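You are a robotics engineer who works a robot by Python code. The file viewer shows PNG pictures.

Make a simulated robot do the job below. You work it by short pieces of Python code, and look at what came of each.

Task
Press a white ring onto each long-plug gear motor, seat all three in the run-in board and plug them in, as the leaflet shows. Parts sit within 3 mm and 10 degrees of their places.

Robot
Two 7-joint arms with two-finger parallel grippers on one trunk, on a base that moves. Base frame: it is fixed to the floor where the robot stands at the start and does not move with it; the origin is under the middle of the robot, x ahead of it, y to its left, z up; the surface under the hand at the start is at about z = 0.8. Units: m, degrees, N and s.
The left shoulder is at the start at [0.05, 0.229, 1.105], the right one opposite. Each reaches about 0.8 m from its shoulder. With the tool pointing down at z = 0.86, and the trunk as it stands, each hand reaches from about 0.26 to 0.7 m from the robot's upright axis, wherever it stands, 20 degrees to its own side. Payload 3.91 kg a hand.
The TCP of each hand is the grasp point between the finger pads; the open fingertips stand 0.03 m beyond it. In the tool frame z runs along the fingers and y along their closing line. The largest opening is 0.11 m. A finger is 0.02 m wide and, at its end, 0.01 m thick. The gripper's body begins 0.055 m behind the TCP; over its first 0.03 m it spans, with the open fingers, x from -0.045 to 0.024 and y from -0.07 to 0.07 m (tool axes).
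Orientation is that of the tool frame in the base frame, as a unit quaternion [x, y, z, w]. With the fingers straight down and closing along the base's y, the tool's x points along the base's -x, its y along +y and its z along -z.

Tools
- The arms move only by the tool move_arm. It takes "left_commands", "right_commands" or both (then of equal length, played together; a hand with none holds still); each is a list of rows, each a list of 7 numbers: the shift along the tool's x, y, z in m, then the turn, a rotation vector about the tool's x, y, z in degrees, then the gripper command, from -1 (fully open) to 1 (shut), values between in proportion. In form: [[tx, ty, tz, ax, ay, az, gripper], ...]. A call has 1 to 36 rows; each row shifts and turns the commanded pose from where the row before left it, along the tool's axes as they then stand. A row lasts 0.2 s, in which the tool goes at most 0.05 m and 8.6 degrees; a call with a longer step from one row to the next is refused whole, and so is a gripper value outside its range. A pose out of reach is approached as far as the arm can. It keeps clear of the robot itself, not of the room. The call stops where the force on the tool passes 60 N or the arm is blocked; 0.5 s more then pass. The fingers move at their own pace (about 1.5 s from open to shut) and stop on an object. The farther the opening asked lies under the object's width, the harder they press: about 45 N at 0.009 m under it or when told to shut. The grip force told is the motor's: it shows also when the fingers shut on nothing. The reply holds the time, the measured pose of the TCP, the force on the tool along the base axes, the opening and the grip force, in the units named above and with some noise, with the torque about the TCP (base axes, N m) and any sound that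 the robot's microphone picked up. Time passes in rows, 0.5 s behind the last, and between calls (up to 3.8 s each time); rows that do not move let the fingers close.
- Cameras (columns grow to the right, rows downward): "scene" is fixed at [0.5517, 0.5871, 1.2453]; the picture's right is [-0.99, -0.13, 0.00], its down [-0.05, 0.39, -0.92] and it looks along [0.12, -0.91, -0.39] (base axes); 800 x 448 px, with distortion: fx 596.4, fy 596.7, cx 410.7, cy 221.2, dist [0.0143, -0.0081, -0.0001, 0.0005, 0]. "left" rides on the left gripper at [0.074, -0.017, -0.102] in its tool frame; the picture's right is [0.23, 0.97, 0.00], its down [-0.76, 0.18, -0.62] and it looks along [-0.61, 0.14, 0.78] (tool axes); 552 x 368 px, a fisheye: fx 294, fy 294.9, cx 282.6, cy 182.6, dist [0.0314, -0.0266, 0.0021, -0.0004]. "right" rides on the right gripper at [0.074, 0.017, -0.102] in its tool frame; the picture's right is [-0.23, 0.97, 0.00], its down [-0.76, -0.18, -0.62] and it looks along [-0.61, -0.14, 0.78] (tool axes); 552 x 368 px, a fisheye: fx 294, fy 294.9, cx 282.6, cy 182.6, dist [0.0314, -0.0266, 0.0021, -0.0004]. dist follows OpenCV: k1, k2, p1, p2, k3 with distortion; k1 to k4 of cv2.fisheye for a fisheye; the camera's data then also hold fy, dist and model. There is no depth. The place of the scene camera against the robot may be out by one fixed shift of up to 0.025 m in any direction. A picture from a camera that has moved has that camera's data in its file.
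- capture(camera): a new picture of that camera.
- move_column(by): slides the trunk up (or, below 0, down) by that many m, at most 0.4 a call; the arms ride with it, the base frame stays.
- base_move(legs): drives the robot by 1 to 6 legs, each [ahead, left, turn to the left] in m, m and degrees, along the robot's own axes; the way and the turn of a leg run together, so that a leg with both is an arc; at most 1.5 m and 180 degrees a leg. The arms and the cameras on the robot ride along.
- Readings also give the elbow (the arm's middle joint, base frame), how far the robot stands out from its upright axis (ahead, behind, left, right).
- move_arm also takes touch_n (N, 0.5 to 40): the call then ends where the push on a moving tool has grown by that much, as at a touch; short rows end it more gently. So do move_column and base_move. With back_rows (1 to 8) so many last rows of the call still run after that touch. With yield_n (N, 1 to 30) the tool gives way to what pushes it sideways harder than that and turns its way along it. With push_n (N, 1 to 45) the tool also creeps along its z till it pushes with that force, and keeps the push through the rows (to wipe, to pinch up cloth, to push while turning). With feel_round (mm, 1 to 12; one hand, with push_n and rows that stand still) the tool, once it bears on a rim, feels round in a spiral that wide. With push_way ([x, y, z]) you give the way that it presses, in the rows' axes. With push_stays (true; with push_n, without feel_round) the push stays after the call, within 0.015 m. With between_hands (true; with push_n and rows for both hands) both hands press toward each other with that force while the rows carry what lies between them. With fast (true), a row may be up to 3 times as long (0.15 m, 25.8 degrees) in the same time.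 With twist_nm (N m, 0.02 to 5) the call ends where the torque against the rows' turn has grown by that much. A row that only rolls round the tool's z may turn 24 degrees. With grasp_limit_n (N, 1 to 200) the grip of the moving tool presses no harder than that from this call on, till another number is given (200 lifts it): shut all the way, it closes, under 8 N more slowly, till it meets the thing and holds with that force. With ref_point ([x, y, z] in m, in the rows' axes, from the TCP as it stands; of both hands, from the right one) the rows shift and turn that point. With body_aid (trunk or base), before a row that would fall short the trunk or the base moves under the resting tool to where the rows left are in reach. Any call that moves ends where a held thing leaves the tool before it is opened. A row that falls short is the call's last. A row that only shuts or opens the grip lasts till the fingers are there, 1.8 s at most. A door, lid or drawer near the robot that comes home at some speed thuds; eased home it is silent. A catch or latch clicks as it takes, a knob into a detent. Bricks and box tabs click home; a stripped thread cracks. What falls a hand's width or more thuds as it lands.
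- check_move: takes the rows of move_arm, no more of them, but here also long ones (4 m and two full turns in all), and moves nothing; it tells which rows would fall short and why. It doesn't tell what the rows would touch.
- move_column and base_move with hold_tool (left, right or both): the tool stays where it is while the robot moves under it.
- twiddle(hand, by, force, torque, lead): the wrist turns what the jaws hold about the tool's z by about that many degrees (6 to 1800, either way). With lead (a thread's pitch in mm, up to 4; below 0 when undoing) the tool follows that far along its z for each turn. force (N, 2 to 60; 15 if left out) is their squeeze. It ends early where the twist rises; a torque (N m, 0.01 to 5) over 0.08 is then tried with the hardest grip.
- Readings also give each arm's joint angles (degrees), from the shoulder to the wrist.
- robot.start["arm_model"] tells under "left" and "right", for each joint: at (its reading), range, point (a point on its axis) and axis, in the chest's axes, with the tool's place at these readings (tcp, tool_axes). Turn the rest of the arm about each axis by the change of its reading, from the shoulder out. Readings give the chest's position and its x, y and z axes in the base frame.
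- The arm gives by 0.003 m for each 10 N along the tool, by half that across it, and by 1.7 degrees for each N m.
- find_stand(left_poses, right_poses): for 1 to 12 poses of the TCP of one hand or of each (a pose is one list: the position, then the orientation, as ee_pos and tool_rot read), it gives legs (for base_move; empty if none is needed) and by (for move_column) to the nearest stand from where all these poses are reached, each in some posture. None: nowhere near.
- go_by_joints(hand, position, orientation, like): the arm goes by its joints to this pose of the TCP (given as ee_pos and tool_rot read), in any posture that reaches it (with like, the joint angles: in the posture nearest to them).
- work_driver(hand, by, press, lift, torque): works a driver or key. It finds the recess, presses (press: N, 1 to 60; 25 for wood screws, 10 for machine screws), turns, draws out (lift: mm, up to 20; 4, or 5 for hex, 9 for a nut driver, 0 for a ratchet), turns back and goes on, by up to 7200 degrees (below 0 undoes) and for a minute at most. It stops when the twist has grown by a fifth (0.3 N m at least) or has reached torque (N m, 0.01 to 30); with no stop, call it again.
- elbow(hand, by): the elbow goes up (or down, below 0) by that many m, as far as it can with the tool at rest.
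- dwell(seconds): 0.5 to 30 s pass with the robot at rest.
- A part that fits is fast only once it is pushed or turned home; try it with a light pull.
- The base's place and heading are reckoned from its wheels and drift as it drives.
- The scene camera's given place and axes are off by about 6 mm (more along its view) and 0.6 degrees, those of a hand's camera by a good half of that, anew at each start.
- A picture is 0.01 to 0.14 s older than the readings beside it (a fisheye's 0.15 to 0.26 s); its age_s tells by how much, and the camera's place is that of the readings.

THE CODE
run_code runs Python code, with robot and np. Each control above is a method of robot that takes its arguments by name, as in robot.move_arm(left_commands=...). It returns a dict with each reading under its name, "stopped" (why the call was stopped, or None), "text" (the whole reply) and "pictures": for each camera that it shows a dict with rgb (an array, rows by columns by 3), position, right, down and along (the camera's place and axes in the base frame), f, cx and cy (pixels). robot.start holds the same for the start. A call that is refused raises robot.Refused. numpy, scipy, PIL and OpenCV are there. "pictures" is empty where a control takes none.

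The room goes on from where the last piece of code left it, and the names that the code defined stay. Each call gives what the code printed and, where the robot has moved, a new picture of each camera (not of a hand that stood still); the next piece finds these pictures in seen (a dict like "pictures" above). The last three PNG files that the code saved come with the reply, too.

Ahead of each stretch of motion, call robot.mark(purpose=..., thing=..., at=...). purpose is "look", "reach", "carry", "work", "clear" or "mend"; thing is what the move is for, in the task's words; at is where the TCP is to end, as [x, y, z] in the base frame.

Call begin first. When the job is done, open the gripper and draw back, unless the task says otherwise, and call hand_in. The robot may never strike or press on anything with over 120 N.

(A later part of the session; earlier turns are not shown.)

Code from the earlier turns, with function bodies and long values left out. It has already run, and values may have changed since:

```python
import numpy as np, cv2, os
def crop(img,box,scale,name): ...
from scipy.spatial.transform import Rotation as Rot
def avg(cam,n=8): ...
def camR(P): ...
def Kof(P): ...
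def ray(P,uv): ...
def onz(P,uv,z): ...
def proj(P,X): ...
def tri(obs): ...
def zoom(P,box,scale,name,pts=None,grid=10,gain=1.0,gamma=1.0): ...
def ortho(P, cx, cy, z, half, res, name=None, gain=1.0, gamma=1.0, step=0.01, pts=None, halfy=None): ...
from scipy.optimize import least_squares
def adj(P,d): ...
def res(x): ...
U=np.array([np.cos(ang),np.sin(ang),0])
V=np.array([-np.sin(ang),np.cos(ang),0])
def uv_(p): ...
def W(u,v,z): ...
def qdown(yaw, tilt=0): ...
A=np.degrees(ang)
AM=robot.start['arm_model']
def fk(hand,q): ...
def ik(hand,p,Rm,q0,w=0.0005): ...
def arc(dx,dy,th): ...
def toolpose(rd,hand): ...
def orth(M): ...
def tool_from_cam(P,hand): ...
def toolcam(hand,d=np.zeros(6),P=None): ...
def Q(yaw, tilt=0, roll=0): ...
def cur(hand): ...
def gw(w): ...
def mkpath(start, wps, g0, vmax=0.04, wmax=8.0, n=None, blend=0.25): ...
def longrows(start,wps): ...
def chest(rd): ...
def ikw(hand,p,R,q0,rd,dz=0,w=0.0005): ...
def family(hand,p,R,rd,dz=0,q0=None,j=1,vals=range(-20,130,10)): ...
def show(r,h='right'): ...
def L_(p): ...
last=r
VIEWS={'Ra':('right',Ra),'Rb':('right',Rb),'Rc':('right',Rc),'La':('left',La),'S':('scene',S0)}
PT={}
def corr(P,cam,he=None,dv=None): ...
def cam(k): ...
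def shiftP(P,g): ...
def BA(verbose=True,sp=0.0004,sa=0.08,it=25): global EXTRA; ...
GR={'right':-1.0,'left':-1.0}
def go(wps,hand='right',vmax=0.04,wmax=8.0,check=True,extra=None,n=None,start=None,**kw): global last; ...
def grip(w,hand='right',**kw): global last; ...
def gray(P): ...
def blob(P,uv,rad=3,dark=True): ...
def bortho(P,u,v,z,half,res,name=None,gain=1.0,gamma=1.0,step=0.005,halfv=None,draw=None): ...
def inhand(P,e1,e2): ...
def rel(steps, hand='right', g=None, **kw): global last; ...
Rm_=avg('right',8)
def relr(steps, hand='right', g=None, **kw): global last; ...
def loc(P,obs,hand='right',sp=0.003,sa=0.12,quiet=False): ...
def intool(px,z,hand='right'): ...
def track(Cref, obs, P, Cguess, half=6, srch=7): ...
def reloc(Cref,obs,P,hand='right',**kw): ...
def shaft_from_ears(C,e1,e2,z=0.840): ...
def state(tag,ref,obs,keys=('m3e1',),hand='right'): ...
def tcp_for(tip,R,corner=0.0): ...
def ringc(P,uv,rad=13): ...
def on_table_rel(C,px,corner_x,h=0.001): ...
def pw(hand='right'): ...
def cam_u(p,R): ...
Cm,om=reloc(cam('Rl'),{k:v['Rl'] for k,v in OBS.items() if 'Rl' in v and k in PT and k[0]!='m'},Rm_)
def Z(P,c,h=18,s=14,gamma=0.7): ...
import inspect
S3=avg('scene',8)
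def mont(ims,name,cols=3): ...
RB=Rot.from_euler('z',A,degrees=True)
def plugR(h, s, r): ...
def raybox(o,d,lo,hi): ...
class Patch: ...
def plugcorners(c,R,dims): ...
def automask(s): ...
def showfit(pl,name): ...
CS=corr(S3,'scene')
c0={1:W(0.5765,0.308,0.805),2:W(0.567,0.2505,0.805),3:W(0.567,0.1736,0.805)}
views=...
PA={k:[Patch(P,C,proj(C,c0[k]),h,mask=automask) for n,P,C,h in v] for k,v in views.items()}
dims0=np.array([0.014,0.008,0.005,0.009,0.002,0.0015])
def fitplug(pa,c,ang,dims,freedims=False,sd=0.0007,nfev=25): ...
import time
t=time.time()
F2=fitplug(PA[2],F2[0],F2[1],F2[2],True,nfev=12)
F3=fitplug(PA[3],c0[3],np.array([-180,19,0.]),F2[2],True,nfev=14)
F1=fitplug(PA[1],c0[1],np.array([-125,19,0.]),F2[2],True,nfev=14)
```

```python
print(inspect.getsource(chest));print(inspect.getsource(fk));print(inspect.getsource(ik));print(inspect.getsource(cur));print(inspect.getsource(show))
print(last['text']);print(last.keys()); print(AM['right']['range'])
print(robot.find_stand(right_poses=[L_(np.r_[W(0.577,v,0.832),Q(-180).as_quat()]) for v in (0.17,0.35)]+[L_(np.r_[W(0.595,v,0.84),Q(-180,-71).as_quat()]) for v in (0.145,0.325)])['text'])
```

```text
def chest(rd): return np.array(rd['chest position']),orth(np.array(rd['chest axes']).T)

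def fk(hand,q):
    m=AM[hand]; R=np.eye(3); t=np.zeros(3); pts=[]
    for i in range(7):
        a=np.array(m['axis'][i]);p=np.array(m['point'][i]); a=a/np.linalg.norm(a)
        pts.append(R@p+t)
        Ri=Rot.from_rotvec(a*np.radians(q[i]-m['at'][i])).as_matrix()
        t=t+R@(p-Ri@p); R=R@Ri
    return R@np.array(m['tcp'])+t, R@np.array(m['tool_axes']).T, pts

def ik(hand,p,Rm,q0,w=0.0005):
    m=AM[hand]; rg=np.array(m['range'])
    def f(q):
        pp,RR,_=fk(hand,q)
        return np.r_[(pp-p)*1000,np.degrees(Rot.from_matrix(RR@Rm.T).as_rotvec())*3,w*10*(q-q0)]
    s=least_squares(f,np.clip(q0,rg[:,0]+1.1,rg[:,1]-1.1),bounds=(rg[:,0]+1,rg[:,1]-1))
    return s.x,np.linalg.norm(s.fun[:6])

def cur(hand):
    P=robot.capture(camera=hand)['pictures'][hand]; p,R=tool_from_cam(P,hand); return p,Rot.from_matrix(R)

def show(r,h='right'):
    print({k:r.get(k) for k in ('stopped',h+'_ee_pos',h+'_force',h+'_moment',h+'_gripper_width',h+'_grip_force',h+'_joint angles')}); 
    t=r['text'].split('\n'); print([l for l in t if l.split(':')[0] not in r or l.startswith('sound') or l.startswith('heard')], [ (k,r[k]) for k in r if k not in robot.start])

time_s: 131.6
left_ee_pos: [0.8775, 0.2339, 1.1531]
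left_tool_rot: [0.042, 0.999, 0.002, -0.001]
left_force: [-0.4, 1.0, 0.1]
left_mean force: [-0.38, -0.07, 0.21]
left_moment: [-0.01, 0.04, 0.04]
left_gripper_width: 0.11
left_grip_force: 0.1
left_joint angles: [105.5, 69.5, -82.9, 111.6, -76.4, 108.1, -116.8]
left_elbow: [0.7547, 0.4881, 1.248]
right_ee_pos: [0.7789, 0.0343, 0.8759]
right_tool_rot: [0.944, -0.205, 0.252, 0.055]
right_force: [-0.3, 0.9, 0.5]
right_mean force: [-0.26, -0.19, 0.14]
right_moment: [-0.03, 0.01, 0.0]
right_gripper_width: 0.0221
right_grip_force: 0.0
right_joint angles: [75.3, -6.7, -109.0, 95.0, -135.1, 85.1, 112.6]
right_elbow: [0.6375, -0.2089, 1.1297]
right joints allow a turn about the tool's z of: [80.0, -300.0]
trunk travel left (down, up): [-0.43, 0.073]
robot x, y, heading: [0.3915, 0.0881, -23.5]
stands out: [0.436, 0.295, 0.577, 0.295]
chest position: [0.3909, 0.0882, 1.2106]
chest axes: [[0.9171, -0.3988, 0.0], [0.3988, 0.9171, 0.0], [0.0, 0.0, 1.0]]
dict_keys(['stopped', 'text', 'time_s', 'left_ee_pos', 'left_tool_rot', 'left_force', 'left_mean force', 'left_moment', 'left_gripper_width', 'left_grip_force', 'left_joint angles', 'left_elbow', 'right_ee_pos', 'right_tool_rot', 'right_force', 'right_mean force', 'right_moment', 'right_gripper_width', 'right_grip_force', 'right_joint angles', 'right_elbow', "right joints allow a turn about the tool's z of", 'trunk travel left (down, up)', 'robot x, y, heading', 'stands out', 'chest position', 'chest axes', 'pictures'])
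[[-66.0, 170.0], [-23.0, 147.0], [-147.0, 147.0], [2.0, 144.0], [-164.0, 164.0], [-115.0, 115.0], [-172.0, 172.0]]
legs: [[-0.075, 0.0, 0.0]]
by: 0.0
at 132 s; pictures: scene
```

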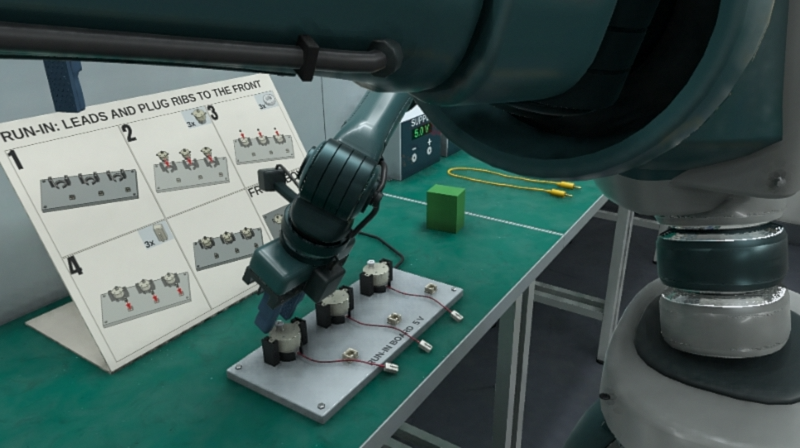

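```python
rg=np.array(AM['right']['range'])
def chestat(u0,v0,hd,z): return W(u0,v0,z),Rot.from_euler('z',hd+A,degrees=True).as_matrix()
def ikm(hand,p,R,ch,q0,wm=1.0):
    c,C=ch;pp=C.T@(p-c);RR=C.T@R.as_matrix();rg=np.array(AM[hand]['range'])
    def f(q):
        a,b,_=fk(hand,q);m=np.minimum(q-rg[:,0],rg[:,1]-q)
        return np.r_[(a-pp)*1000,np.degrees(Rot.from_matrix(b@RR.T).as_rotvec())*3,wm*0.03*np.maximum(45-m,0),0.003*(q-q0)]
    s=least_squares(f,q0,max_nfev=40);q=s.x
    return q,np.minimum(q-rg[:,0],rg[:,1]-q).min(),np.linalg.norm(s.fun[:6])
qr=np.array(last['right_joint angles']);ql=np.array(last['left_joint angles'])
def losclear(ch,q,hand='left'):
    c,C=ch;t,Rm,pts=fk(hand,q);P=[c+C@x for x in (pts[0],pts[3],pts[5],t)]
    smp=np.concatenate([np.linspace(P[i],P[i+1],15) for i in range(3)]);o=CS['position'];out=[]
    for tg in (W(0.6,0.35,0.81),W(0.62,0.14,0.82)):
        d=(tg-o)/np.linalg.norm(tg-o);x=smp-o;out.append(np.linalg.norm(x-np.outer(np.clip(x@d,0,1),d),axis=1).min())
    return np.round(out,3)
print('now',losclear(chest(last),ql),[uv_(chest(last)[0]+chest(last)[1]@x) for x in fk('left',ql)[2]])
for u0 in (0.2,0.12,0.04):
  for v0 in (0.244,0.4):
    for z in (1.2,1.1):
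      ch=chestat(u0,v0,1.2,z);out=[]
      for vp,vs in((0.17,0.145),(0.35,0.325)):
        q,m,e=ikm('right',W(0.577,vp,0.832),Q(-180),ch,qr);q2,m2,e2=ikm('right',W(0.595,vs,0.84),Q(-180,-71),ch,q)
        out+=[(np.round(q).astype(int).tolist(),round(m),round(e,1)),(np.round(q2).astype(int).tolist(),round(m2),round(e2,1))]
      print(u0,v0,z,losclear(ch,ql),out)
```

```text
now [0.147 0.128] [array([0.3647, 0.4092, 1.2106]), array([0.3633, 0.4736, 1.2106]), array([0.3928, 0.5614, 1.2193]), array([0.4791, 0.7596, 1.2469]), array([0.5578, 0.712 , 1.2809]), array([0.6989, 0.5788, 1.3436]), array([0.6988, 0.5788, 1.2886])]
0.2 0.244 1.2 [0.069 0.061] [([73, 29, -104, 106, -111, 73, 83], 38, np.float64(0.0)), ([74, 13, -144, 115, -188, 105, 141], -24, np.float64(0.0)), ([72, -4, -102, 79, -106, 76, 88], 19, np.float64(0.0)), ([71, -16, -136, 90, -167, 102, 137], -3, np.float64(0.0))]
0.2 0.244 1.1 [0.01  0.023] [([91, 30, -106, 114, -96, 75, 86], 30, np.float64(0.0)), ([91, 14, -141, 132, -177, 108, 141], -13, np.float64(0.0)), ([89, -3, -103, 87, -90, 77, 91], 20, np.float64(0.0)), ([90, -17, -129, 106, -153, 105, 139], 6, np.float64(0.0))]
0.2 0.4 1.2 [0.027 0.022] [([71, 56, -102, 113, -112, 69, 64], 31, np.float64(0.0)), ([52, 61, -118, 120, -224, 75, 123], -60, np.float64(0.0)), ([74, 24, -105, 104, -110, 73, 85], 40, np.float64(0.0)), ([74, 9, -143, 113, -184, 105, 141], -20, np.float64(0.0))]
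0.2 0.4 1.1 [0.05  0.062] [([89, 60, -105, 122, -99, 77, 64], 22, np.float64(0.0)), ([52, 73, -104, 138, -214, 72, 108], -50, np.float64(0.1)), ([91, 26, -106, 112, -95, 75, 88], 32, np.float64(0.0)), ([91, 9, -139, 129, -173, 109, 141], -9, np.float64(0.0))]
0.12 0.244 1.2 [0.024 0.021] [([75, 24, -103, 88, -103, 71, 69], 44, np.float64(0.0)), ([76, 18, -138, 105, -189, 89, 136], -25, np.float64(0.0)), ([72, -8, -99, 58, -102, 75, 70], 15, np.float64(0.0)), ([73, -12, -133, 80, -169, 89, 133], -5, np.float64(0.0))]
0.12 0.244 1.1 [0.031 0.05 ] [([91, 26, -105, 96, -91, 75, 71], 40, np.float64(0.0)), ([92, 22, -136, 121, -179, 92, 132], -15, np.float64(0.0)), ([88, -6, -103, 68, -87, 78, 75], 17, np.float64(0.0)), ([90, -11, -128, 96, -158, 93, 132], 6, np.float64(0.0))]
0.12 0.4 1.2 [0.026 0.026] [([75, 48, -102, 95, -103, 68, 53], 45, np.float64(0.0)), ([55, 57, -110, 110, -216, 64, 121], -52, np.float64(0.1)), ([75, 20, -103, 86, -103, 72, 70], 43, np.float64(0.0)), ([76, 14, -137, 103, -185, 90, 136], -21, np.float64(0.0))]
0.12 0.4 1.1 [0.097 0.102] [([90, 51, -105, 103, -93, 76, 54], 39, np.float64(0.0)), ([62, 67, -103, 126, -203, 64, 107], -39, np.float64(0.0)), ([91, 22, -105, 94, -90, 75, 73], 40, np.float64(0.0)), ([84, 23, -126, 118, -181, 93, 123], -17, np.float64(0.1))]
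0.04 0.244 1.2 [0.042 0.042] [([75, 16, -100, 65, -97, 71, 53], 39, np.float64(0.0)), ([77, 18, -132, 91, -188, 74, 133], -24, np.float64(0.0)), ([70, -27, -87, 9, -105, 74, 39], -4, np.float64(1.2)), ([73, -12, -131, 65, -170, 74, 128], -6, np.float64(0.0))]
0.04 0.244 1.1 [0.011 0.006] [([90, 19, -105, 74, -86, 76, 56], 39, np.float64(0.0)), ([89, 25, -128, 106, -179, 77, 124], -15, np.float64(0.0)), ([85, -16, -102, 37, -84, 80, 53], 7, np.float64(0.0)), ([88, -8, -126, 82, -161, 79, 125], 3, np.float64(0.0))]
0.04 0.4 1.2 [0.101 0.101] [([74, 37, -97, 73, -98, 70, 39], 45, np.float64(0.0)), ([64, 49, -113, 96, -209, 56, 125], -45, np.float64(0.1)), ([75, 12, -100, 62, -97, 72, 53], 35, np.float64(0.0)), ([77, 14, -132, 89, -185, 75, 133], -21, np.float64(0.0))]
0.04 0.4 1.1 [0.091 0.094] [([90, 40, -105, 81, -88, 76, 42], 39, np.float64(0.0)), ([12, 41, -29, 111, -190, 46, 55], -26, np.float64(0.0)), ([89, 15, -104, 71, -86, 76, 57], 38, np.float64(0.0)), ([91, 19, -130, 104, -176, 78, 127], -12, np.float64(0.0))]
at 132 s; pictures: none, as the robot has not moved
```

```python
def ikm(hand,p,R,ch,q0,wm=1.0,wq=0.003):
    c,C=ch;pp=C.T@(p-c);RR=C.T@R.as_matrix();rg=np.array(AM[hand]['range'])
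    def f(q):
        a,b,_=fk(hand,q);m=np.minimum(q-rg[:,0],rg[:,1]-q)
        return np.r_[(a-pp)*1000,np.degrees(Rot.from_matrix(b@RR.T).as_rotvec())*3,wm*0.03*np.maximum(45-m,0),wq*(q-q0)]
    s=least_squares(f,q0,max_nfev=60,method='lm');q=s.x
    return q,np.minimum(q-rg[:,0],rg[:,1]-q).min(),np.linalg.norm(s.fun[:6])
rng=np.random.default_rng(0)
t=time.time()
for st in [(0.12,0.35,1.2,1.2),(0.05,0.4,1.2,1.2)]:
  ch=chestat(*st);print(st)
  for nm,p,R in (('pick',W(0.577,0.25,0.832),Q(-180)),('ins',W(0.595,0.235,0.84),Q(-180,-71))):
    sol=[]
    for k in range(14):
        q,m,e=ikm('right',p,R,ch,rng.uniform(rg[:,0]+20,rg[:,1]-20),wq=0.001)
        if e<1 and m>5 and not any(np.abs(q-s).max()<15 for s in sol): sol.append(q);print(nm,np.round(q),round(m),uv_(ch[0]+ch[1]@fk('right',q)[2][3]))
print(time.time()-t)
```

```text
(0.12, 0.35, 1.2, 1.2)
ins [   3.   22.  -43.  106.  -45.  -51. -110.] 38 [0.2059 0.0194 0.9085]
(0.05, 0.4, 1.2, 1.2)
pick [  76.   28. -101.   74.  -98.   70.   50.] 45 [0.3802 0.0484 1.1271]
ins [ 12.  27. -41.  97. 145.  44.  71.] 19 [0.1831 0.0458 0.9272]
ins [  55.   39. -102.   97.  -26.  -65.  -67.] 45 [ 0.3136 -0.0044  1.0527]
9.022676467895508
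at 132 s; pictures: none, as the robot has not moved
```

```python
t=time.time();res=[]
for hd in (-40,-25,-10,15,30):
 for u0,v0 in ((0.15,0.1),(0.15,0.25),(0.15,0.4),(0.05,0.15),(0.05,0.3),(0.15,0.55)):
  for z in (1.2,1.05):
      ch=chestat(u0,v0,hd,z);out=[]
      q,m,e=ikm('right',W(0.595,0.145,0.84),Q(-180,-71),ch,np.array([88,5,-125,100,-150,90,125.]),wq=0.001)
      if m<8 or e>1: continue
      q2,m2,e2=ikm('right',W(0.595,0.325,0.84),Q(-180,-71),ch,q,wq=0.001)
      q3,m3,e3=ikm('right',W(0.577,0.35,0.832),Q(-180),ch,q2,wq=0.001)
      print(hd,u0,v0,z,losclear(ch,ql),np.round(q),round(m),np.round(q2),round(m2),round(e2),np.round(q3),round(m3),round(e3))
print(time.time()-t)
```

```text
-40 0.15 0.55 1.2 [0.056 0.037] [  32.   18.  -50.   72. -132.   12.  -13.] 32 [   2.  -17.  -24.   84. -161.   26.  -36.] 3 0 [  71.  -13.  -99.   53. -102.   76.   28.] 10 0
-40 0.15 0.55 1.05 [0.061 0.093] [  37.   21.  -42.   93. -144.   37.    4.] 20 [  35.    9.  -60.  105. -179.   50.   36.] -15 0 [  95.  -10. -103.   65.  -79.   79.   33.] 13 0
-25 0.15 0.55 1.05 [0.097 0.119] [  16.   21.  -12.  108. -146.   47.   -7.] 18 [  15.   11.  -37.  118. -183.   55.   22.] -19 0 [  98.   11. -105.   84.  -81.   77.   46.] 34 0
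6.554069995880127
at 132 s; pictures: none, as the robot has not moved
```

```python
pl=np.array(last['left_ee_pos']);Rl_=Rot.from_quat(last['left_tool_rot'])
for u0,v0,hd in ((0.12,0.25,1.2),(0.12,0.3,1.2),(0.16,0.28,1.2),(0.12,0.35,1.2),(0.1,0.3,-10),(0.1,0.33,-15),(0.13,0.25,10)):
  for z in (1.21,1.27):
      ch=chestat(u0,v0,hd,z);out=[]
      qL,mL,eL=ikm('left',pl,Rl_,ch,ql,wm=0.2,wq=0.02)
      for vp,vs in((0.17,0.145),(0.35,0.325)):
        q,m,e=ikm('right',W(0.577,vp,0.832),Q(-180),ch,np.array([76,28,-101,74,82,-70,-130.]));q2,m2,e2=ikm('right',W(0.595,vs,0.84),Q(-180,-71),ch,np.array([70,25,-115,95,-15,-70,-55.]))
        out+=[(np.round(q).astype(int).tolist(),round(m),round(e)),(np.round(q2).astype(int).tolist(),round(m2),round(e2))]
      print(u0,v0,hd,z,losclear(ch,qL),np.round(qL),round(eL),'\n    ',out)
```

```text
0.12 0.25 1.2 1.21 [0.144 0.121] [ 104.   36.  -89.   55.  -86.  104. -142.] 0 
     [([74, 25, -102, 88, 75, -71, -112], 44, 0), ([34, 34, -85, 103, -36, -72, -81], 41, 0), ([71, -7, -99, 58, 77, -75, -110], 16, 0), ([32, 2, -82, 80, -40, -77, -89], 25, 0)]
0.12 0.25 1.2 1.27 [0.168 0.151] [  98.   39.  -90.   60.  -87.   97. -140.] 0 
     [([66, 22, -102, 79, 71, -66, -115], 45, 0), ([38, 29, -97, 91, -38, -71, -68], 44, 0), ([61, -11, -94, 47, 67, -72, -116], 12, 0), ([33, -2, -89, 66, -40, -73, -76], 21, 0)]
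0.12 0.3 1.2 1.21 [0.126 0.106] [ 103.   32.  -89.   58.  -85.  103. -135.] 0 
     [([74, 33, -102, 91, 75, -70, -116], 45, 0), ([43, 42, -96, 106, -34, -72, -72], 38, 0), ([72, 3, -101, 70, 77, -74, -108], 26, 0), ([30, 10, -80, 88, -40, -75, -90], 33, 0)]
0.12 0.3 1.2 1.27 [0.153 0.139] [  98.   35.  -90.   63.  -87.   97. -133.] 0 
     [([66, 29, -102, 83, 71, -65, -118], 45, 0), ([42, 36, -102, 94, -38, -70, -62], 45, 0), ([62, 0, -96, 60, 67, -72, -114], 23, 0), ([32, 8, -88, 75, -41, -73, -77], 31, 0)]
0.16 0.28 1.2 1.21 [0.125 0.105] [ 104.   42.  -88.   72.  -84.  104. -130.] 0 
     [([73, 33, -103, 99, 71, -71, -107], 44, 0), ([26, 40, -82, 111, -42, -72, -82], 33, 0), ([72, 1, -102, 76, 75, -74, -100], 24, 0), ([22, 7, -76, 91, -48, -77, -94], 30, 0)]
0.16 0.28 1.2 1.27 [0.154 0.14 ] [  98.   44.  -89.   76.  -86.   98. -129.] 0 
     [([65, 30, -102, 91, 65, -67, -110], 45, 0), ([30, 36, -92, 98, -45, -72, -69], 43, 0), ([61, -1, -98, 67, 65, -73, -105], 22, 0), ([24, 5, -83, 78, -48, -74, -81], 28, 0)]
0.12 0.35 1.2 1.21 [0.11  0.091] [ 103.   28.  -88.   59.  -84.  103. -129.] 0 
     [([74, 40, -102, 94, 75, -69, -121], 45, 0), ([48, 49, -102, 108, -35, -68, -65], 36, 0), ([73, 11, -102, 78, 77, -72, -108], 34, 0), ([29, 19, -78, 95, -40, -73, -90], 42, 0)]
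0.12 0.35 1.2 1.27 [0.139 0.126] [  98.   30.  -90.   64.  -86.   97. -127.] 0 
     [([66, 37, -102, 86, 71, -63, -123], 45, 0), ([42, 44, -102, 95, -41, -66, -58], 45, 0), ([63, 9, -97, 69, 67, -71, -113], 32, 0), ([33, 16, -89, 83, -40, -72, -75], 39, 0)]
0.1 0.3 -10 1.21 [0.121 0.101] [ 104.   49.  -89.   67.  -86.  105. -132.] 0 
     [([74, 14, -101, 73, 79, -71, -128], 37, 0), ([52, 28, -102, 95, -29, -64, -72], 45, 0), ([69, -17, -98, 45, 77, -75, -125], 6, 0), ([42, 0, -93, 76, -31, -70, -84], 23, 0)]
0.1 0.3 -10 1.27 [0.15  0.136] [  98.   52.  -90.   71.  -87.   98. -130.] 0 
     [([66, 11, -99, 64, 74, -68, -132], 34, 0), ([46, 24, -102, 82, -36, -59, -65], 45, 0), ([60, -23, -94, 29, 69, -70, -134], 0, 0), ([36, -4, -93, 62, -39, -63, -76], 19, 0)]
0.1 0.33 -15 1.21 [0.11  0.091] [ 105.   55.  -88.   74.  -86.  106. -126.] 0 
     [([74, 11, -102, 68, 81, -71, -135], 34, 0), ([54, 27, -102, 92, -29, -57, -72], 45, 0), ([69, -19, -98, 44, 77, -75, -130], 4, 0), ([42, 0, -93, 76, -32, -65, -85], 23, 0)]
0.1 0.33 -15 1.27 [0.142 0.129] [  99.   58.  -90.   78.  -87.   99. -125.] 0 
     [([67, 7, -102, 58, 77, -66, -139], 30, 0), ([48, 23, -102, 80, -38, -53, -65], 45, 0), ([60, -25, -96, 26, 71, -69, -139], -2, 0), ([37, -4, -93, 62, -40, -58, -77], 19, 0)]
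0.13 0.25 10 1.21 [0.158 0.133] [ 103.   20.  -90.   42.  -85.  103. -148.] 0 
     [([73, 38, -102, 99, 72, -70, -104], 45, 0), ([17, 40, -68, 110, -43, -72, -85], 34, 0), ([73, 6, -101, 73, 77, -73, -99], 29, 0), ([23, 8, -70, 88, -47, -78, -93], 31, 0)]
0.13 0.25 10 1.27 [0.177 0.159] [  98.   23.  -90.   48.  -87.   97. -145.] 0 
     [([65, 35, -102, 91, 67, -65, -106], 45, 0), ([22, 37, -79, 98, -46, -72, -72], 43, 0), ([62, 4, -96, 64, 67, -72, -104], 27, 0), ([26, 6, -78, 75, -46, -76, -80], 29, 0)]
at 132 s; pictures: none, as the robot has not moved
```

```python
hull=np.array([[x,y,0.03] for x in(-.01,.01) for y in(-.03,.03)]+[[x,y,z] for x in(-.045,.024) for y in(-.07,.07) for z in(-.055,-.1)]+[[.1,.017,-.118],[.085,.017,-.09],[0,0,-.19]])
hullL=np.array([[x,y,0.03] for x in(-.01,.01) for y in(-.065,.065)]+[[x,y,z] for x in(-.045,.024) for y in(-.07,.07) for z in(-.055,-.1)]+[[.1,-.017,-.118],[.085,-.017,-.09],[0,0,-.19]])
LP=pl+Rl_.apply(hullL)
ch0=chest(last);ch1=chestat(0.12,0.30,1.2,1.21)
for pc,Rc in ((W(0.69,0.12,0.98),Q(-180,-30)),(W(0.69,0.2,0.98),Q(-180,-20)),(W(0.68,0.3,0.97),Q(-180,-30))):
  qa,m,e=ikm('right',pc,Rc,ch0,qr,wm=0.2,wq=0.02)
  qb,m2,e2=ikm('right',W(0.575,0.173,0.90),Q(-180),ch1,np.array([74,25,-102,88,75,-71,-112.]),wq=0.02)
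  print(np.round(qa),np.round(qb))
  for f in np.linspace(0,1,11):
    q=qa+(qb-qa)*f;t_,Rm,_=fk('right',q);X=ch1[0]+(ch1[1]@(t_[:,None]+Rm@hull.T)).T
    B_=np.array([uv_(x) for x in X])
    print('  ',round(f,1),uv_(ch1[0]+ch1[1]@t_),'minz',B_[:,2].min().round(3),'maxu',B_[:,0].max().round(3),'toleft',np.linalg.norm(X[:,None]-LP[None],axis=2).min().round(3))
```

```text
[  92.   42. -108.  138. -132.   84.  104.] [  83.   35. -102.   98.   81.  -75. -114.]
   0.0 [0.4918 0.1763 0.9794] minz 0.948 maxu 0.52 toleft 0.362
   0.1 [0.4395 0.2143 0.9533] minz 0.918 maxu 0.524 toleft 0.366
   0.2 [0.3996 0.2625 0.9645] minz 0.924 maxu 0.518 toleft 0.338
   0.3 [0.3936 0.3133 1.0015] minz 0.958 maxu 0.524 toleft 0.311
   0.4 [0.4297 0.3532 1.0435] minz 0.995 maxu 0.553 toleft 0.285
   0.5 [0.4985 0.3692 1.0686] minz 1.005 maxu 0.593 toleft 0.235
   0.6 [0.577  0.3549 1.0631] minz 0.998 maxu 0.627 toleft 0.179
   0.7 [0.637  0.3144 1.0267] minz 0.974 maxu 0.667 toleft 0.192
   0.8 [0.6575 0.2604 0.9729] minz 0.931 maxu 0.685 toleft 0.245
   0.9 [0.6329 0.2092 0.9236] minz 0.886 maxu 0.676 toleft 0.287
   1.0 [0.575 0.173 0.9  ] minz 0.87 maxu 0.675 toleft 0.319
[  88.   26.  -99.  125. -117.   87.  103.] [  83.   35. -102.   98.   81.  -75. -114.]
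   0.0 [0.4918 0.2563 0.9794] minz 0.948 maxu 0.545 toleft 0.299
   0.1 [0.4363 0.2901 0.9659] minz 0.93 maxu 0.541 toleft 0.294
   0.2 [0.3982 0.3322 0.9867] minz 0.945 maxu 0.53 toleft 0.277
   0.3 [0.3963 0.3751 1.028 ] minz 0.986 maxu 0.536 toleft 0.255
   0.4 [0.4361 0.4067 1.0687] minz 1.017 maxu 0.567 toleft 0.235
   0.5 [0.5065 0.4148 1.0885] minz 1.023 maxu 0.607 toleft 0.193
   0.6 [0.5839 0.3936 1.0761] minz 1.01 maxu 0.64 toleft 0.146
   0.7 [0.6416 0.3462 1.0338] minz 0.981 maxu 0.67 toleft 0.161
   0.8 [0.6598 0.2841 0.9763] minz 0.934 maxu 0.687 toleft 0.224
   0.9 [0.6338 0.2223 0.9251] minz 0.887 maxu 0.679 toleft 0.276
   1.0 [0.575 0.173 0.9  ] minz 0.87 maxu 0.675 toleft 0.319
[  86.    4. -101.  115. -126.   94.  114.] [  83.   35. -102.   98.   81.  -75. -114.]
   0.0 [0.4818 0.3563 0.9694] minz 0.938 maxu 0.51 toleft 0.257
   0.1 [0.4253 0.3659 0.9415] minz 0.909 maxu 0.516 toleft 0.251
   0.2 [0.3765 0.3898 0.9526] minz 0.912 maxu 0.503 toleft 0.254
   0.3 [0.3613 0.4247 0.9923] minz 0.949 maxu 0.504 toleft 0.243
   0.4 [0.393  0.4571 1.0387] minz 0.995 maxu 0.535 toleft 0.213
   0.5 [0.4652 0.4691 1.068 ] minz 1.006 maxu 0.583 toleft 0.192
   0.6 [0.5534 0.4479 1.0648] minz 0.999 maxu 0.628 toleft 0.157
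   0.7 [0.6256 0.3929 1.0284] minz 0.974 maxu 0.656 toleft 0.134
   0.8 [0.6556 0.3162 0.9734] minz 0.931 maxu 0.681 toleft 0.2
   0.9 [0.6348 0.2373 0.9231] minz 0.885 maxu 0.679 toleft 0.264
   1.0 [0.575 0.173 0.9  ] minz 0.87 maxu 0.675 toleft 0.319
at 132 s; pictures: none, as the robot has not moved
```

```python
p,R=cur('right')
tgt=W(0.68,0.25,0.97)
robot.mark(purpose='clear',thing='white ring on motor 1',at=L_(tgt))
r=go([(p+W(-0.008,0,0.045),R,GR['right']),(tgt,Q(-180,-30),gw(0.02))],grasp_limit_n=30)
x,y,hd=last['robot x, y, heading']
d=W(0.12,0.30,0)-np.array([x,y,0]);dl=Rot.from_euler('z',-hd,degrees=True).apply(d);print(dl)
```

```text
{'stopped': None, 'right_ee_pos': [0.7202, -0.057, 0.9722], 'right_force': [-0.2, 0.1, -0.5], 'right_moment': [0.03, 0.0, 0.05], 'right_gripper_width': 0.021, 'right_grip_force': 0.0, 'right_joint angles': [86.3, 13.7, -102.0, 123.9, -127.9, 93.2, 113.8]}
[] [("right joints allow a turn about the tool's z of", [80.0, -310.0])]
rows 7 at [0.6789 0.2487 0.9715] err mm [-1.0844 -1.2545  1.5088] deg [0.2862 0.0294 0.1072]
[-0.1975  0.0605  0.    ]
at 133 s; pictures: scene, right
```

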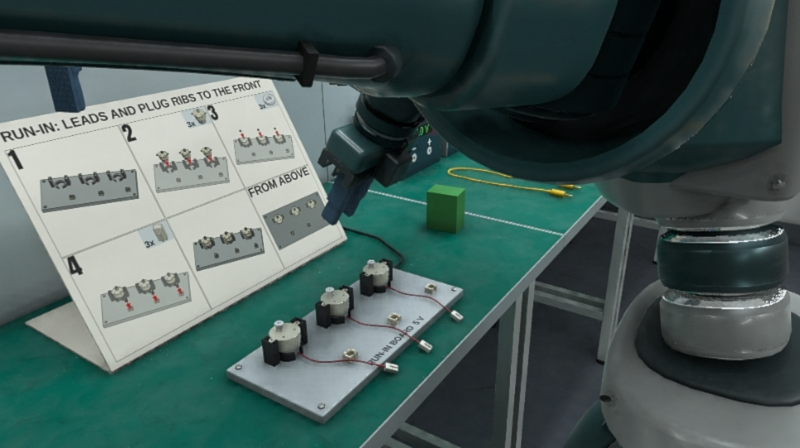

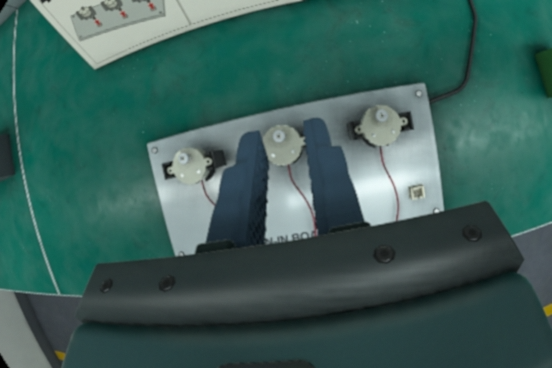

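```python
Rpre=avg('right',4);S4=avg('scene',8)
robot.mark(purpose='reach',thing='plug of motor 3',at=L_(W(0.575,0.173,0.88)))
r=robot.base_move(legs=[[float(dl[0]),float(dl[1]),0.0]],hold_tool='left');last=r;print(r['text'])
```

```text
time_s: 138.1
left_ee_pos: [0.8735, 0.2382, 1.1537]
left_tool_rot: [0.042, 0.999, 0.002, -0.002]
left_force: [0.9, -0.1, -0.6]
left_moment: [-0.01, 0.03, 0.01]
left_gripper_width: 0.11
left_grip_force: 0.1
left_joint angles: [102.0, 32.4, -86.1, 58.1, -86.6, 104.4, -134.9]
left_elbow: [0.6706, 0.446, 1.2676]
right_ee_pos: [0.5607, 0.082, 0.9729]
right_tool_rot: [0.944, -0.204, 0.254, 0.053]
right_force: [0.7, 0.3, 0.0]
right_moment: [0.0, -0.07, 0.0]
right_gripper_width: 0.021
right_grip_force: 0.0
right_joint angles: [86.1, 13.6, -102.3, 123.8, -128.2, 93.1, 113.9]
right_elbow: [0.4444, -0.1764, 1.1871]
trunk travel left (down, up): [-0.431, 0.072]
robot x, y, heading: [0.2304, 0.2265, -23.6]
stands out: [0.633, 0.295, 0.44, 0.346]
chest position: [0.2314, 0.2253, 1.2104]
chest axes: [[0.9179, -0.3969, 0.0002], [0.3969, 0.9179, -0.0003], [-0.0001, 0.0003, 1.0]]
at 138 s; pictures: scene, right, left
```

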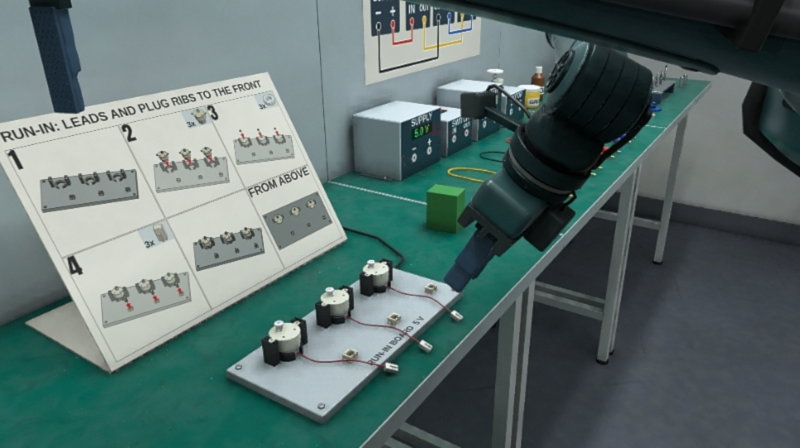

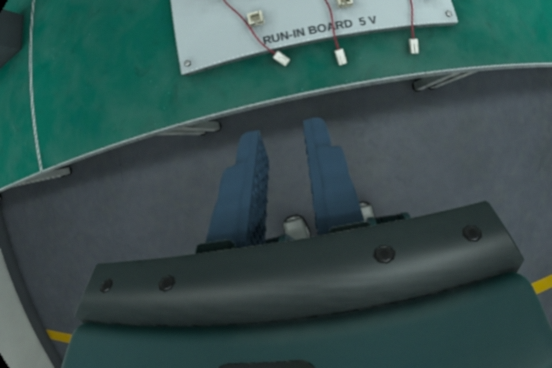

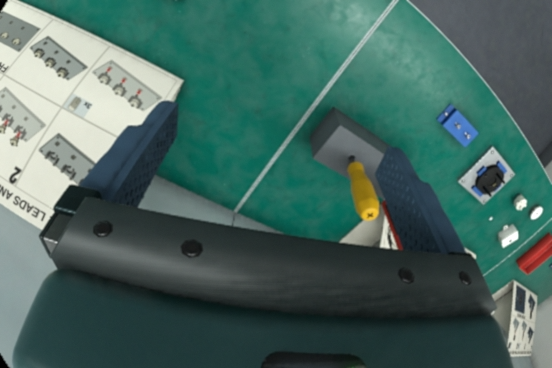

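```python
P5=avg('right',6);G=corr(P5,'right')
ks=['screw_fl','screw_fr','corner_fl','corner_fr','s1c']
pp=proj(G,[PT[k] for k in ks]);print(pp)
mont([zoom(P5,(int(x-14),max(int(y-14),0),int(x+14),max(int(y-14),0)+28),14,None,pts=[(x,y)],grid=5) for x,y in pp],'m.png')
```

```text
[[187.597   59.8982]
 [449.2512  11.1442]
 [181.6092  71.4708]
 [458.8348  19.7235]
 [255.8669  14.2798]]
at 138 s; pictures: m.png
```

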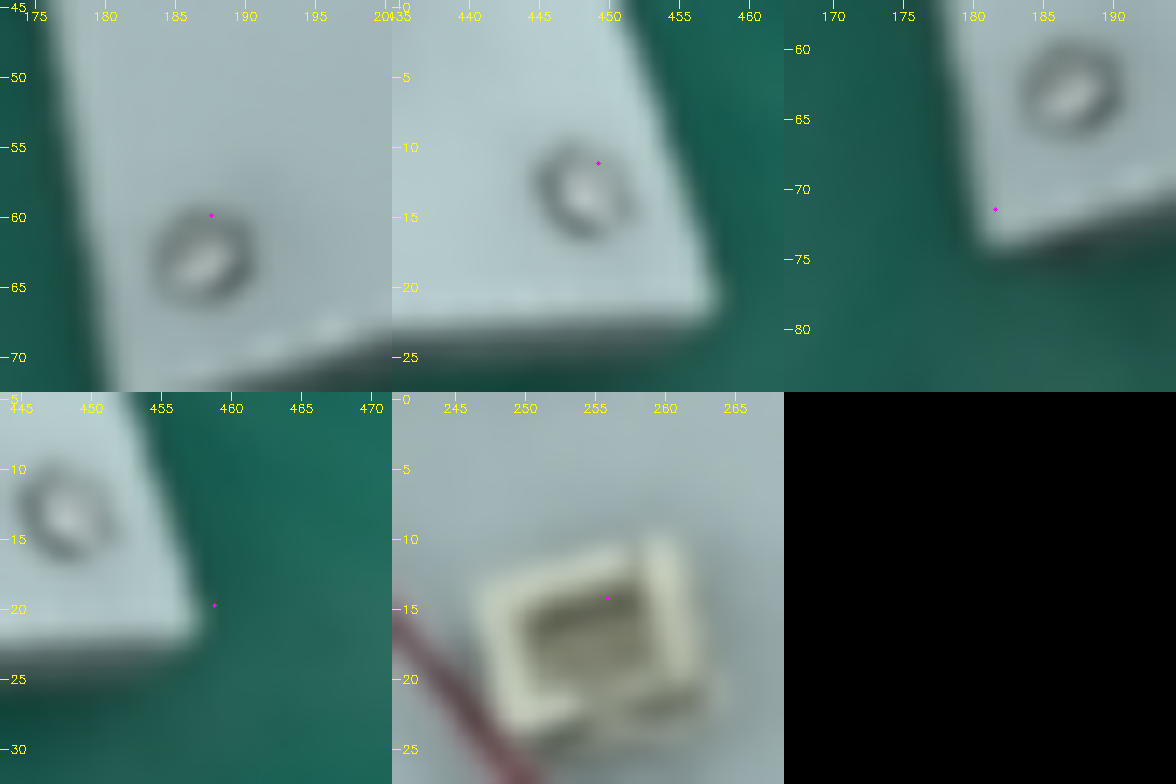

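```python
C5=loc(P5,{'screw_fl':(187.1,62.8),'screw_fr':(448.2,13.1),'corner_fl':(180.6,75.0),'corner_fr':(458.2,22.4),'s1c':(254.6,16.8)},sp=0.006,sa=0.3)
OFF=C5['tool'][0]-G['tool'][0];print(uv_(OFF))
tgt=W(0.575,0.173,0.885)-OFF*[1,1,0]
ch1=chest(last)
qb,m2,e2=ikm('right',tgt,Q(-180),ch1,np.array([74,25,-102,88,75,-71,-112.]),wq=0.02);print(qb,m2)
qa=np.array(last['right_joint angles'])
for f in np.linspace(0,1,11):
    q=qa+(qb-qa)*f;t_,Rm,_=fk('right',q);X=ch1[0]+(ch1[1]@(t_[:,None]+Rm@hull.T)).T;B_=np.array([uv_(x) for x in X])
    print('  ',round(f,1),uv_(ch1[0]+ch1[1]@t_),'minz',B_[:,2].min().round(3),'toleft',np.linalg.norm(X[:,None]-LP[None],axis=2).min().round(3))
```

```text
dv mm [ 2.6996 -1.4756  0.3597] [-0.0125  0.0068 -0.0834] rms 0.32 {}
[ 0.0027 -0.0015  0.0004]
[  80.6273   34.4533 -102.2702   96.765    79.898   -73.6176 -114.0617] 41.382370012988446
   0.0 [0.476  0.3083 0.9714] minz 0.94 toleft 0.294
   0.1 [0.418  0.3232 0.9426] minz 0.909 toleft 0.284
   0.2 [0.3684 0.3522 0.9523] minz 0.912 toleft 0.281
   0.3 [0.3526 0.3923 0.9903] minz 0.947 toleft 0.267
   0.4 [0.3839 0.4297 1.0347] minz 0.991 toleft 0.236
   0.5 [0.4558 0.4468 1.062 ] minz 1.0 toleft 0.214
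   0.6 [0.5441 0.4308 1.0569] minz 0.992 toleft 0.172
   0.7 [0.617  0.3809 1.0188] minz 0.965 toleft 0.152
   0.8 [0.6484 0.309  0.9622] minz 0.92 toleft 0.212
   0.9 [0.6297 0.2345 0.9102] minz 0.872 toleft 0.273
   1.0 [0.5723 0.1745 0.885 ] minz 0.855 toleft 0.325
at 138 s; pictures: none, as the robot has not moved
```

```python
tgt=W(0.575,0.173,0.905)-OFF*[1,1,0]
qb,m2,e2=ikm('right',tgt,Q(-180),ch1,np.array([74,25,-102,88,75,-71,-112.]),wq=0.02)
robot.mark(purpose='reach',thing='plug of motor 3',at=L_(tgt))
r=robot.go_by_joints(hand='right',position=L_(tgt),orientation=L_(Q(-180).as_quat()),like=L_(qb));last=r;print(r['text'])
```

```text
time_s: 143.2
left_ee_pos: [0.8735, 0.2379, 1.1537]
left_tool_rot: [0.042, 0.999, 0.002, -0.002]
left_force: [0.0, 0.7, 0.1]
left_moment: [0.02, 0.01, -0.05]
left_gripper_width: 0.11
left_grip_force: 0.1
left_joint angles: [101.9, 32.5, -86.1, 58.3, -86.6, 104.3, -134.8]
left_elbow: [0.6706, 0.446, 1.2676]
right_ee_pos: [0.5927, -0.0817, 0.9066]
right_tool_rot: [0.977, -0.213, 0.0, -0.001]
right_force: [0.2, 0.0, -0.4]
right_moment: [0.03, 0.0, 0.04]
right_gripper_width: 0.021
right_grip_force: 0.0
right_joint angles: [82.1, 35.4, -100.8, 98.4, 81.1, -75.7, -114.0]
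right_elbow: [0.3641, -0.2569, 1.1729]
trunk travel left (down, up): [-0.431, 0.072]
robot x, y, heading: [0.2304, 0.2264, -23.6]
stands out: [0.633, 0.295, 0.44, 0.458]
chest position: [0.2298, 0.226, 1.2124]
chest axes: [[0.9179, -0.3969, 0.0], [0.3969, 0.9179, 0.0], [0.0, 0.0, 1.0]]
at 143 s; pictures: scene, right
```

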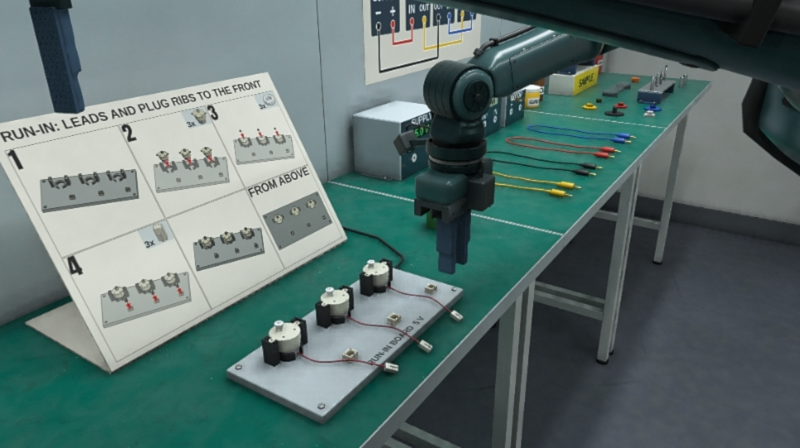

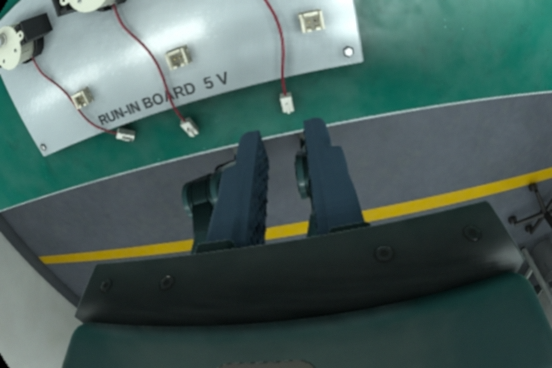

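```python
P6=avg('right',8);S6=avg('scene',8);G=corr(P6,'right',None,np.r_[OFF,0,0,0])
ks=['screw_fl','screw_fr','corner_fl','corner_fr','s1c','s2c','s3c','m1sh']
pp=proj(G,[PT[k] for k in ks]);print(pp)
def patches(P,pp,name,h=14,s=12,cols=4):
    mont([zoom(P,(max(int(x-h),0),max(int(y-h),0),max(int(x-h),0)+2*h,max(int(y-h),0)+2*h),s,None,pts=[(x,y)],grid=5) for x,y in np.array(pp).reshape(-1,2)],name,cols)
patches(P6,pp,'m.png')
zoom(P6,(260,0,370,125),9,'z.png')
```

```text
[[ 41.609  145.9544]
 [345.4257  49.2265]
 [ 42.4077 155.1685]
 [360.9347  59.7906]
 [ 78.5301  98.1898]
 [174.2559  56.9861]
 [309.3758  19.3889]
 [ -6.0002  41.215 ]]
at 143 s; pictures: m.png, z.png
```

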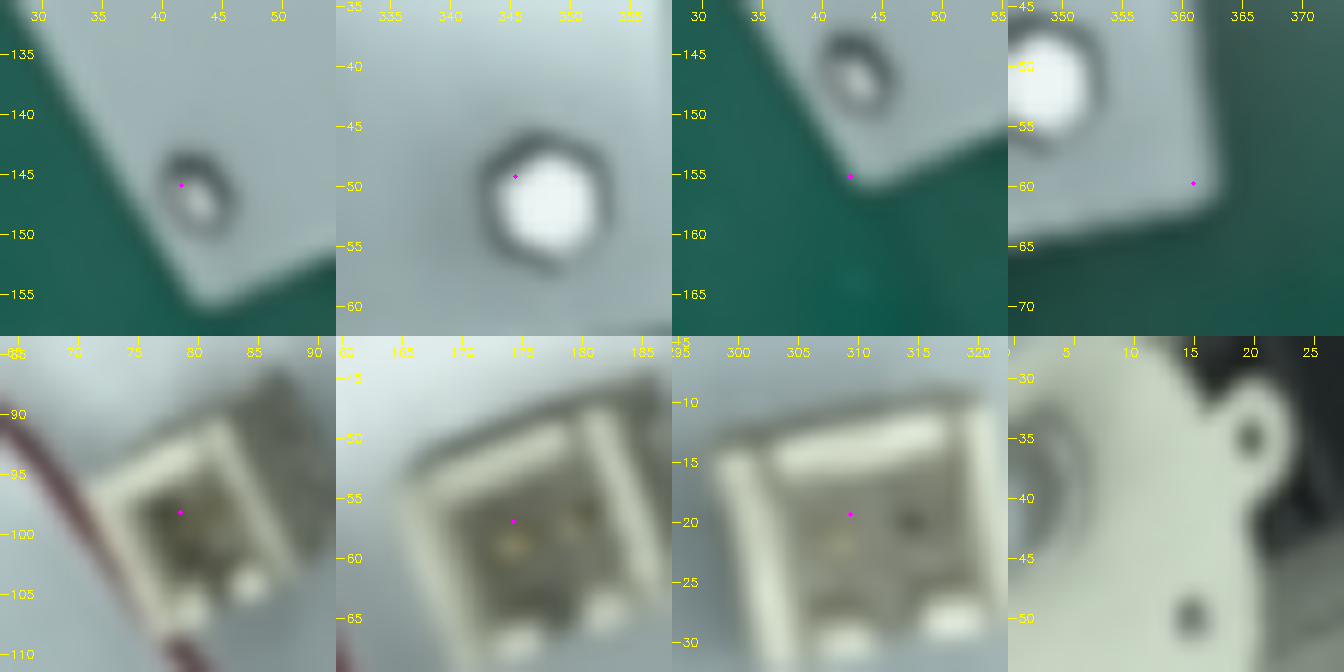

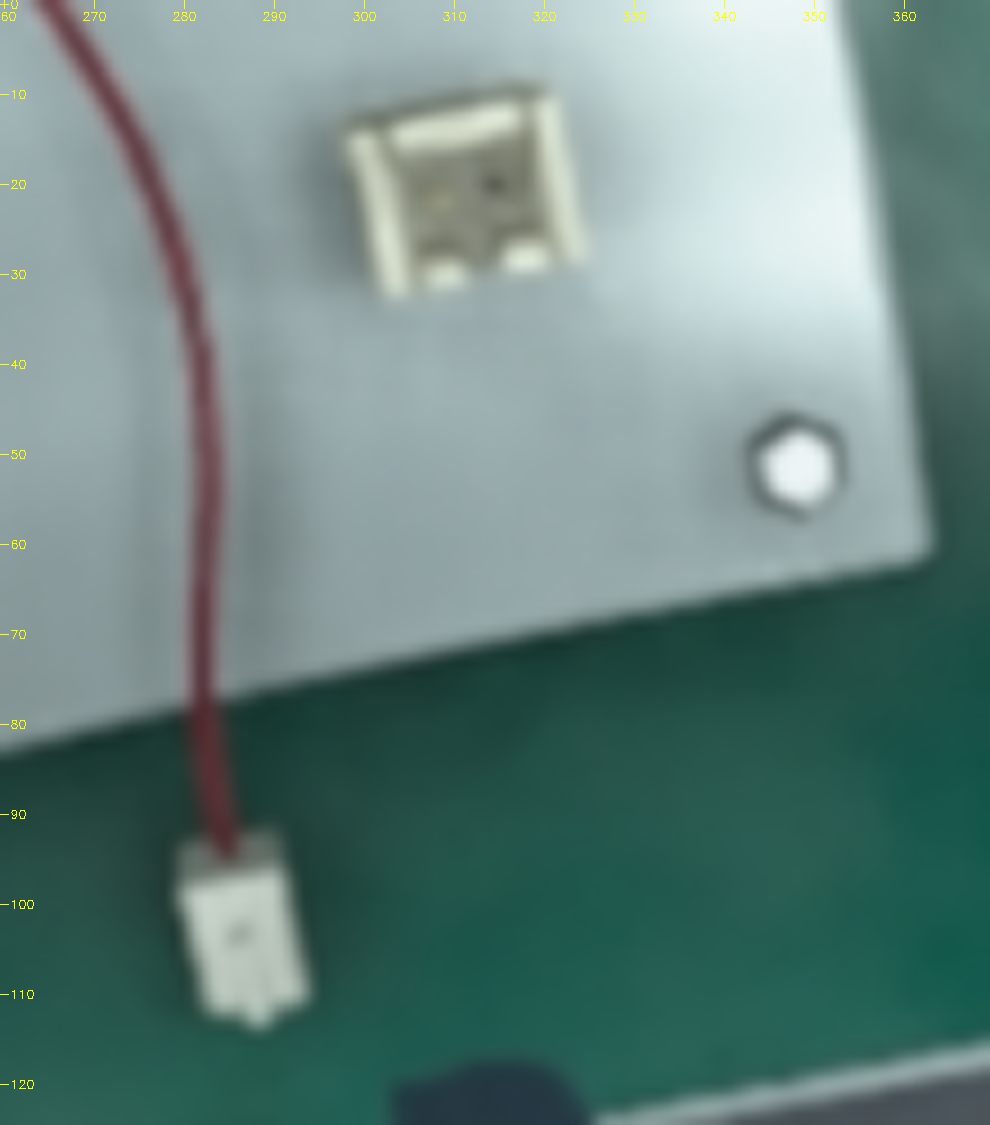

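```python
obs6={'screw_fl':(42.9,146.7),'screw_fr':(348.1,51.3),'corner_fl':(43.6,157.2),'corner_fr':(363.4,61.9),'s1c':(79.85,99.6),'s2c':(176.8,58.8),'s3c':(311.6,21.3)}
C6=loc(P6,obs6,sp=0.006,sa=0.4)
print(uv_(C6['tool'][0]),uv_(np.degrees((Rot.from_matrix(C6['tool'][1])*Q(-180).inv()).as_rotvec())))
CS6=corr(S6,'scene')
dims=np.array([0.0147,0.0081,0.0048,0.009,0.002,0.0019])
pa=[Patch(S6,CS6,proj(CS6,F3[0]),12,mask=automask),Patch(P6,C6,proj(C6,F3[0]),16,mask=automask)]+PA[3][1:3]
F3=fitplug(pa,F3[0],F3[1],dims,True,nfev=12)
showfit([(s,F3[0],plugR(*F3[1]),F3[2],F3[3][i]) for i,s in enumerate(pa)],'f.png')
# board edge
im=P6['rgbf'][...,0]
for x in (240,255,270,295,310,330):
    col=im[55:100,x];k=np.argmax(col<(col[0]+col[-8:].min())/2*0.95);a,b=col[k-1],col[k];th=(col[max(k-4,0)]+col[k+3])/2
    y=55+k-1+(a-th)/(a-b);print(x,round(y,2),uv_(onz(C6,(x,y),0.8105)))
print([uv_(onz(C6,x,0.818)) for x in [(297.8,13.8),(321.2,9.8),(324.9,28.6),(302.4,32.9)]])
```

```text
dv mm [ 3.8557 -0.1985 -0.4801] [-0.058  -0.2139 -0.0353] rms 0.30 {'screw_fl': (np.float64(-0.1), np.float64(0.6)), 'corner_fl': (np.float64(0.0), np.float64(-0.6))}
[0.5755 0.1731 0.9053] [ 0.1637 -0.22    0.0578]
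c [0.5673 0.1728 0.8049] ang [-183.0152   20.3625    0.5072] dims [15.1489  8.09    4.2938  9.11    1.6867  1.8118] low 0.8002364417860327 cost 1585 dp [[0.1, 0.3, -0.0], [-0.3, -0.3, -0.1], [0.1, 0.2, 0.3], [0.0, -0.2, -0.1]]
240 87.93 [0.5883 0.2016 0.8105]
255 84.14 [0.5883 0.1907 0.8105]
270 80.42 [0.5885 0.18   0.8105]
295 74.75 [0.5886 0.1625 0.8105]
310 71.6 [0.5886 0.1521 0.8105]
330 67.63 [0.5887 0.1383 0.8105]
[array([0.6296, 0.1522, 0.818 ]), array([0.6293, 0.1377, 0.818 ]), array([0.6171, 0.1377, 0.818 ]), array([0.6171, 0.152 , 0.818 ])]
at 143 s; pictures: f.png
```

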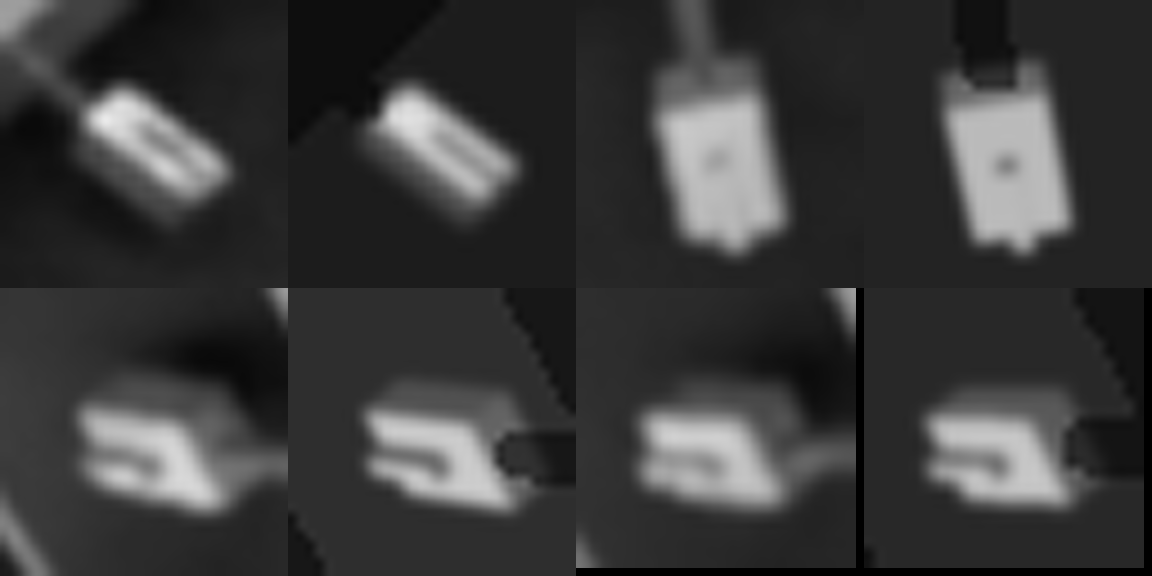

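```python
def tp(C): return C['tool'][0],Rot.from_matrix(C['tool'][1])
tgt=W(0.5775,0.1728,0.846)
robot.mark(purpose='reach',thing='plug of motor 3',at=L_(W(0.5777,0.1728,0.8325)))
r=go([(tgt,Q(-180),gw(0.016))],start=tp(C6),vmax=0.025)
```

```text
{'stopped': None, 'right_ee_pos': [0.5948, -0.0837, 0.8471], 'right_force': [-0.7, -0.7, -0.6], 'right_moment': [-0.01, 0.01, 0.01], 'right_gripper_width': 0.0162, 'right_grip_force': 0.0, 'right_joint angles': [76.0, 32.7, -102.8, 92.1, 77.0, -70.8, -115.7]}
[] [("right joints allow a turn about the tool's z of", [330.0, -50.0])]
rows 4 at [0.5743 0.1719 0.8462] err mm [-3.1542 -0.8633  0.1843] deg [-0.0065  0.4625  0.0848]
at 144 s; pictures: scene, right
```

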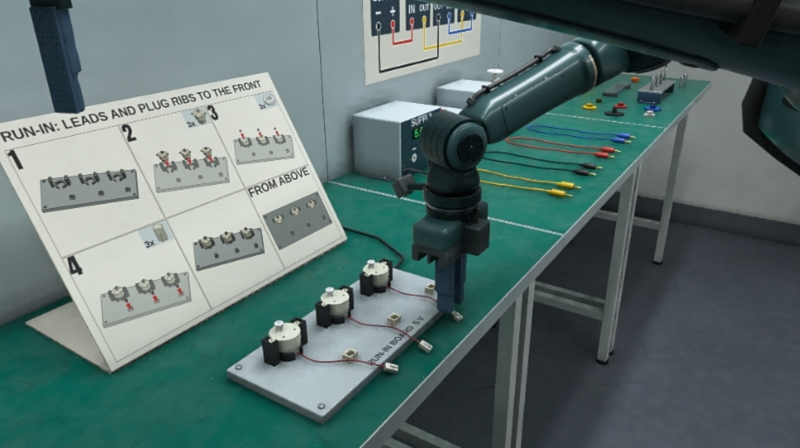

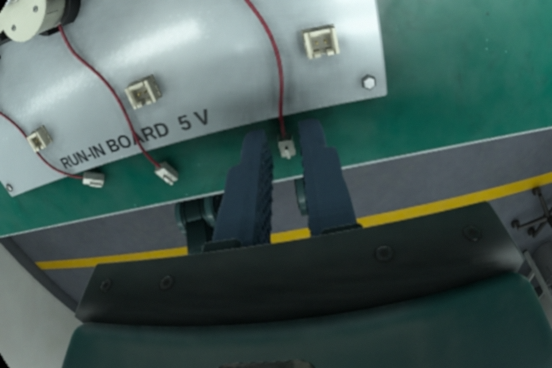

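```python
P7=avg('right',8);G=corr(P7,'right',None,np.r_[C6['tool'][0]-corr(P6,'right')['tool'][0],0,0,0])
ks=['screw_fl','screw_fr','corner_fl','corner_fr','s1c','s2c','s3c']
pp=proj(G,[PT[k] for k in ks]);print(pp);patches(P7,pp,'m.png',18,9)
zoom(P7,(230,80,370,200),8,'z.png')
```

```text
[[  6.5428 190.0282]
 [369.8007  84.1508]
 [  9.363  198.8291]
 [388.8529  97.4314]
 [ 33.5831 143.8731]
 [138.0673  96.6145]
 [322.8223  44.2437]]
at 144 s; pictures: m.png, z.png
```

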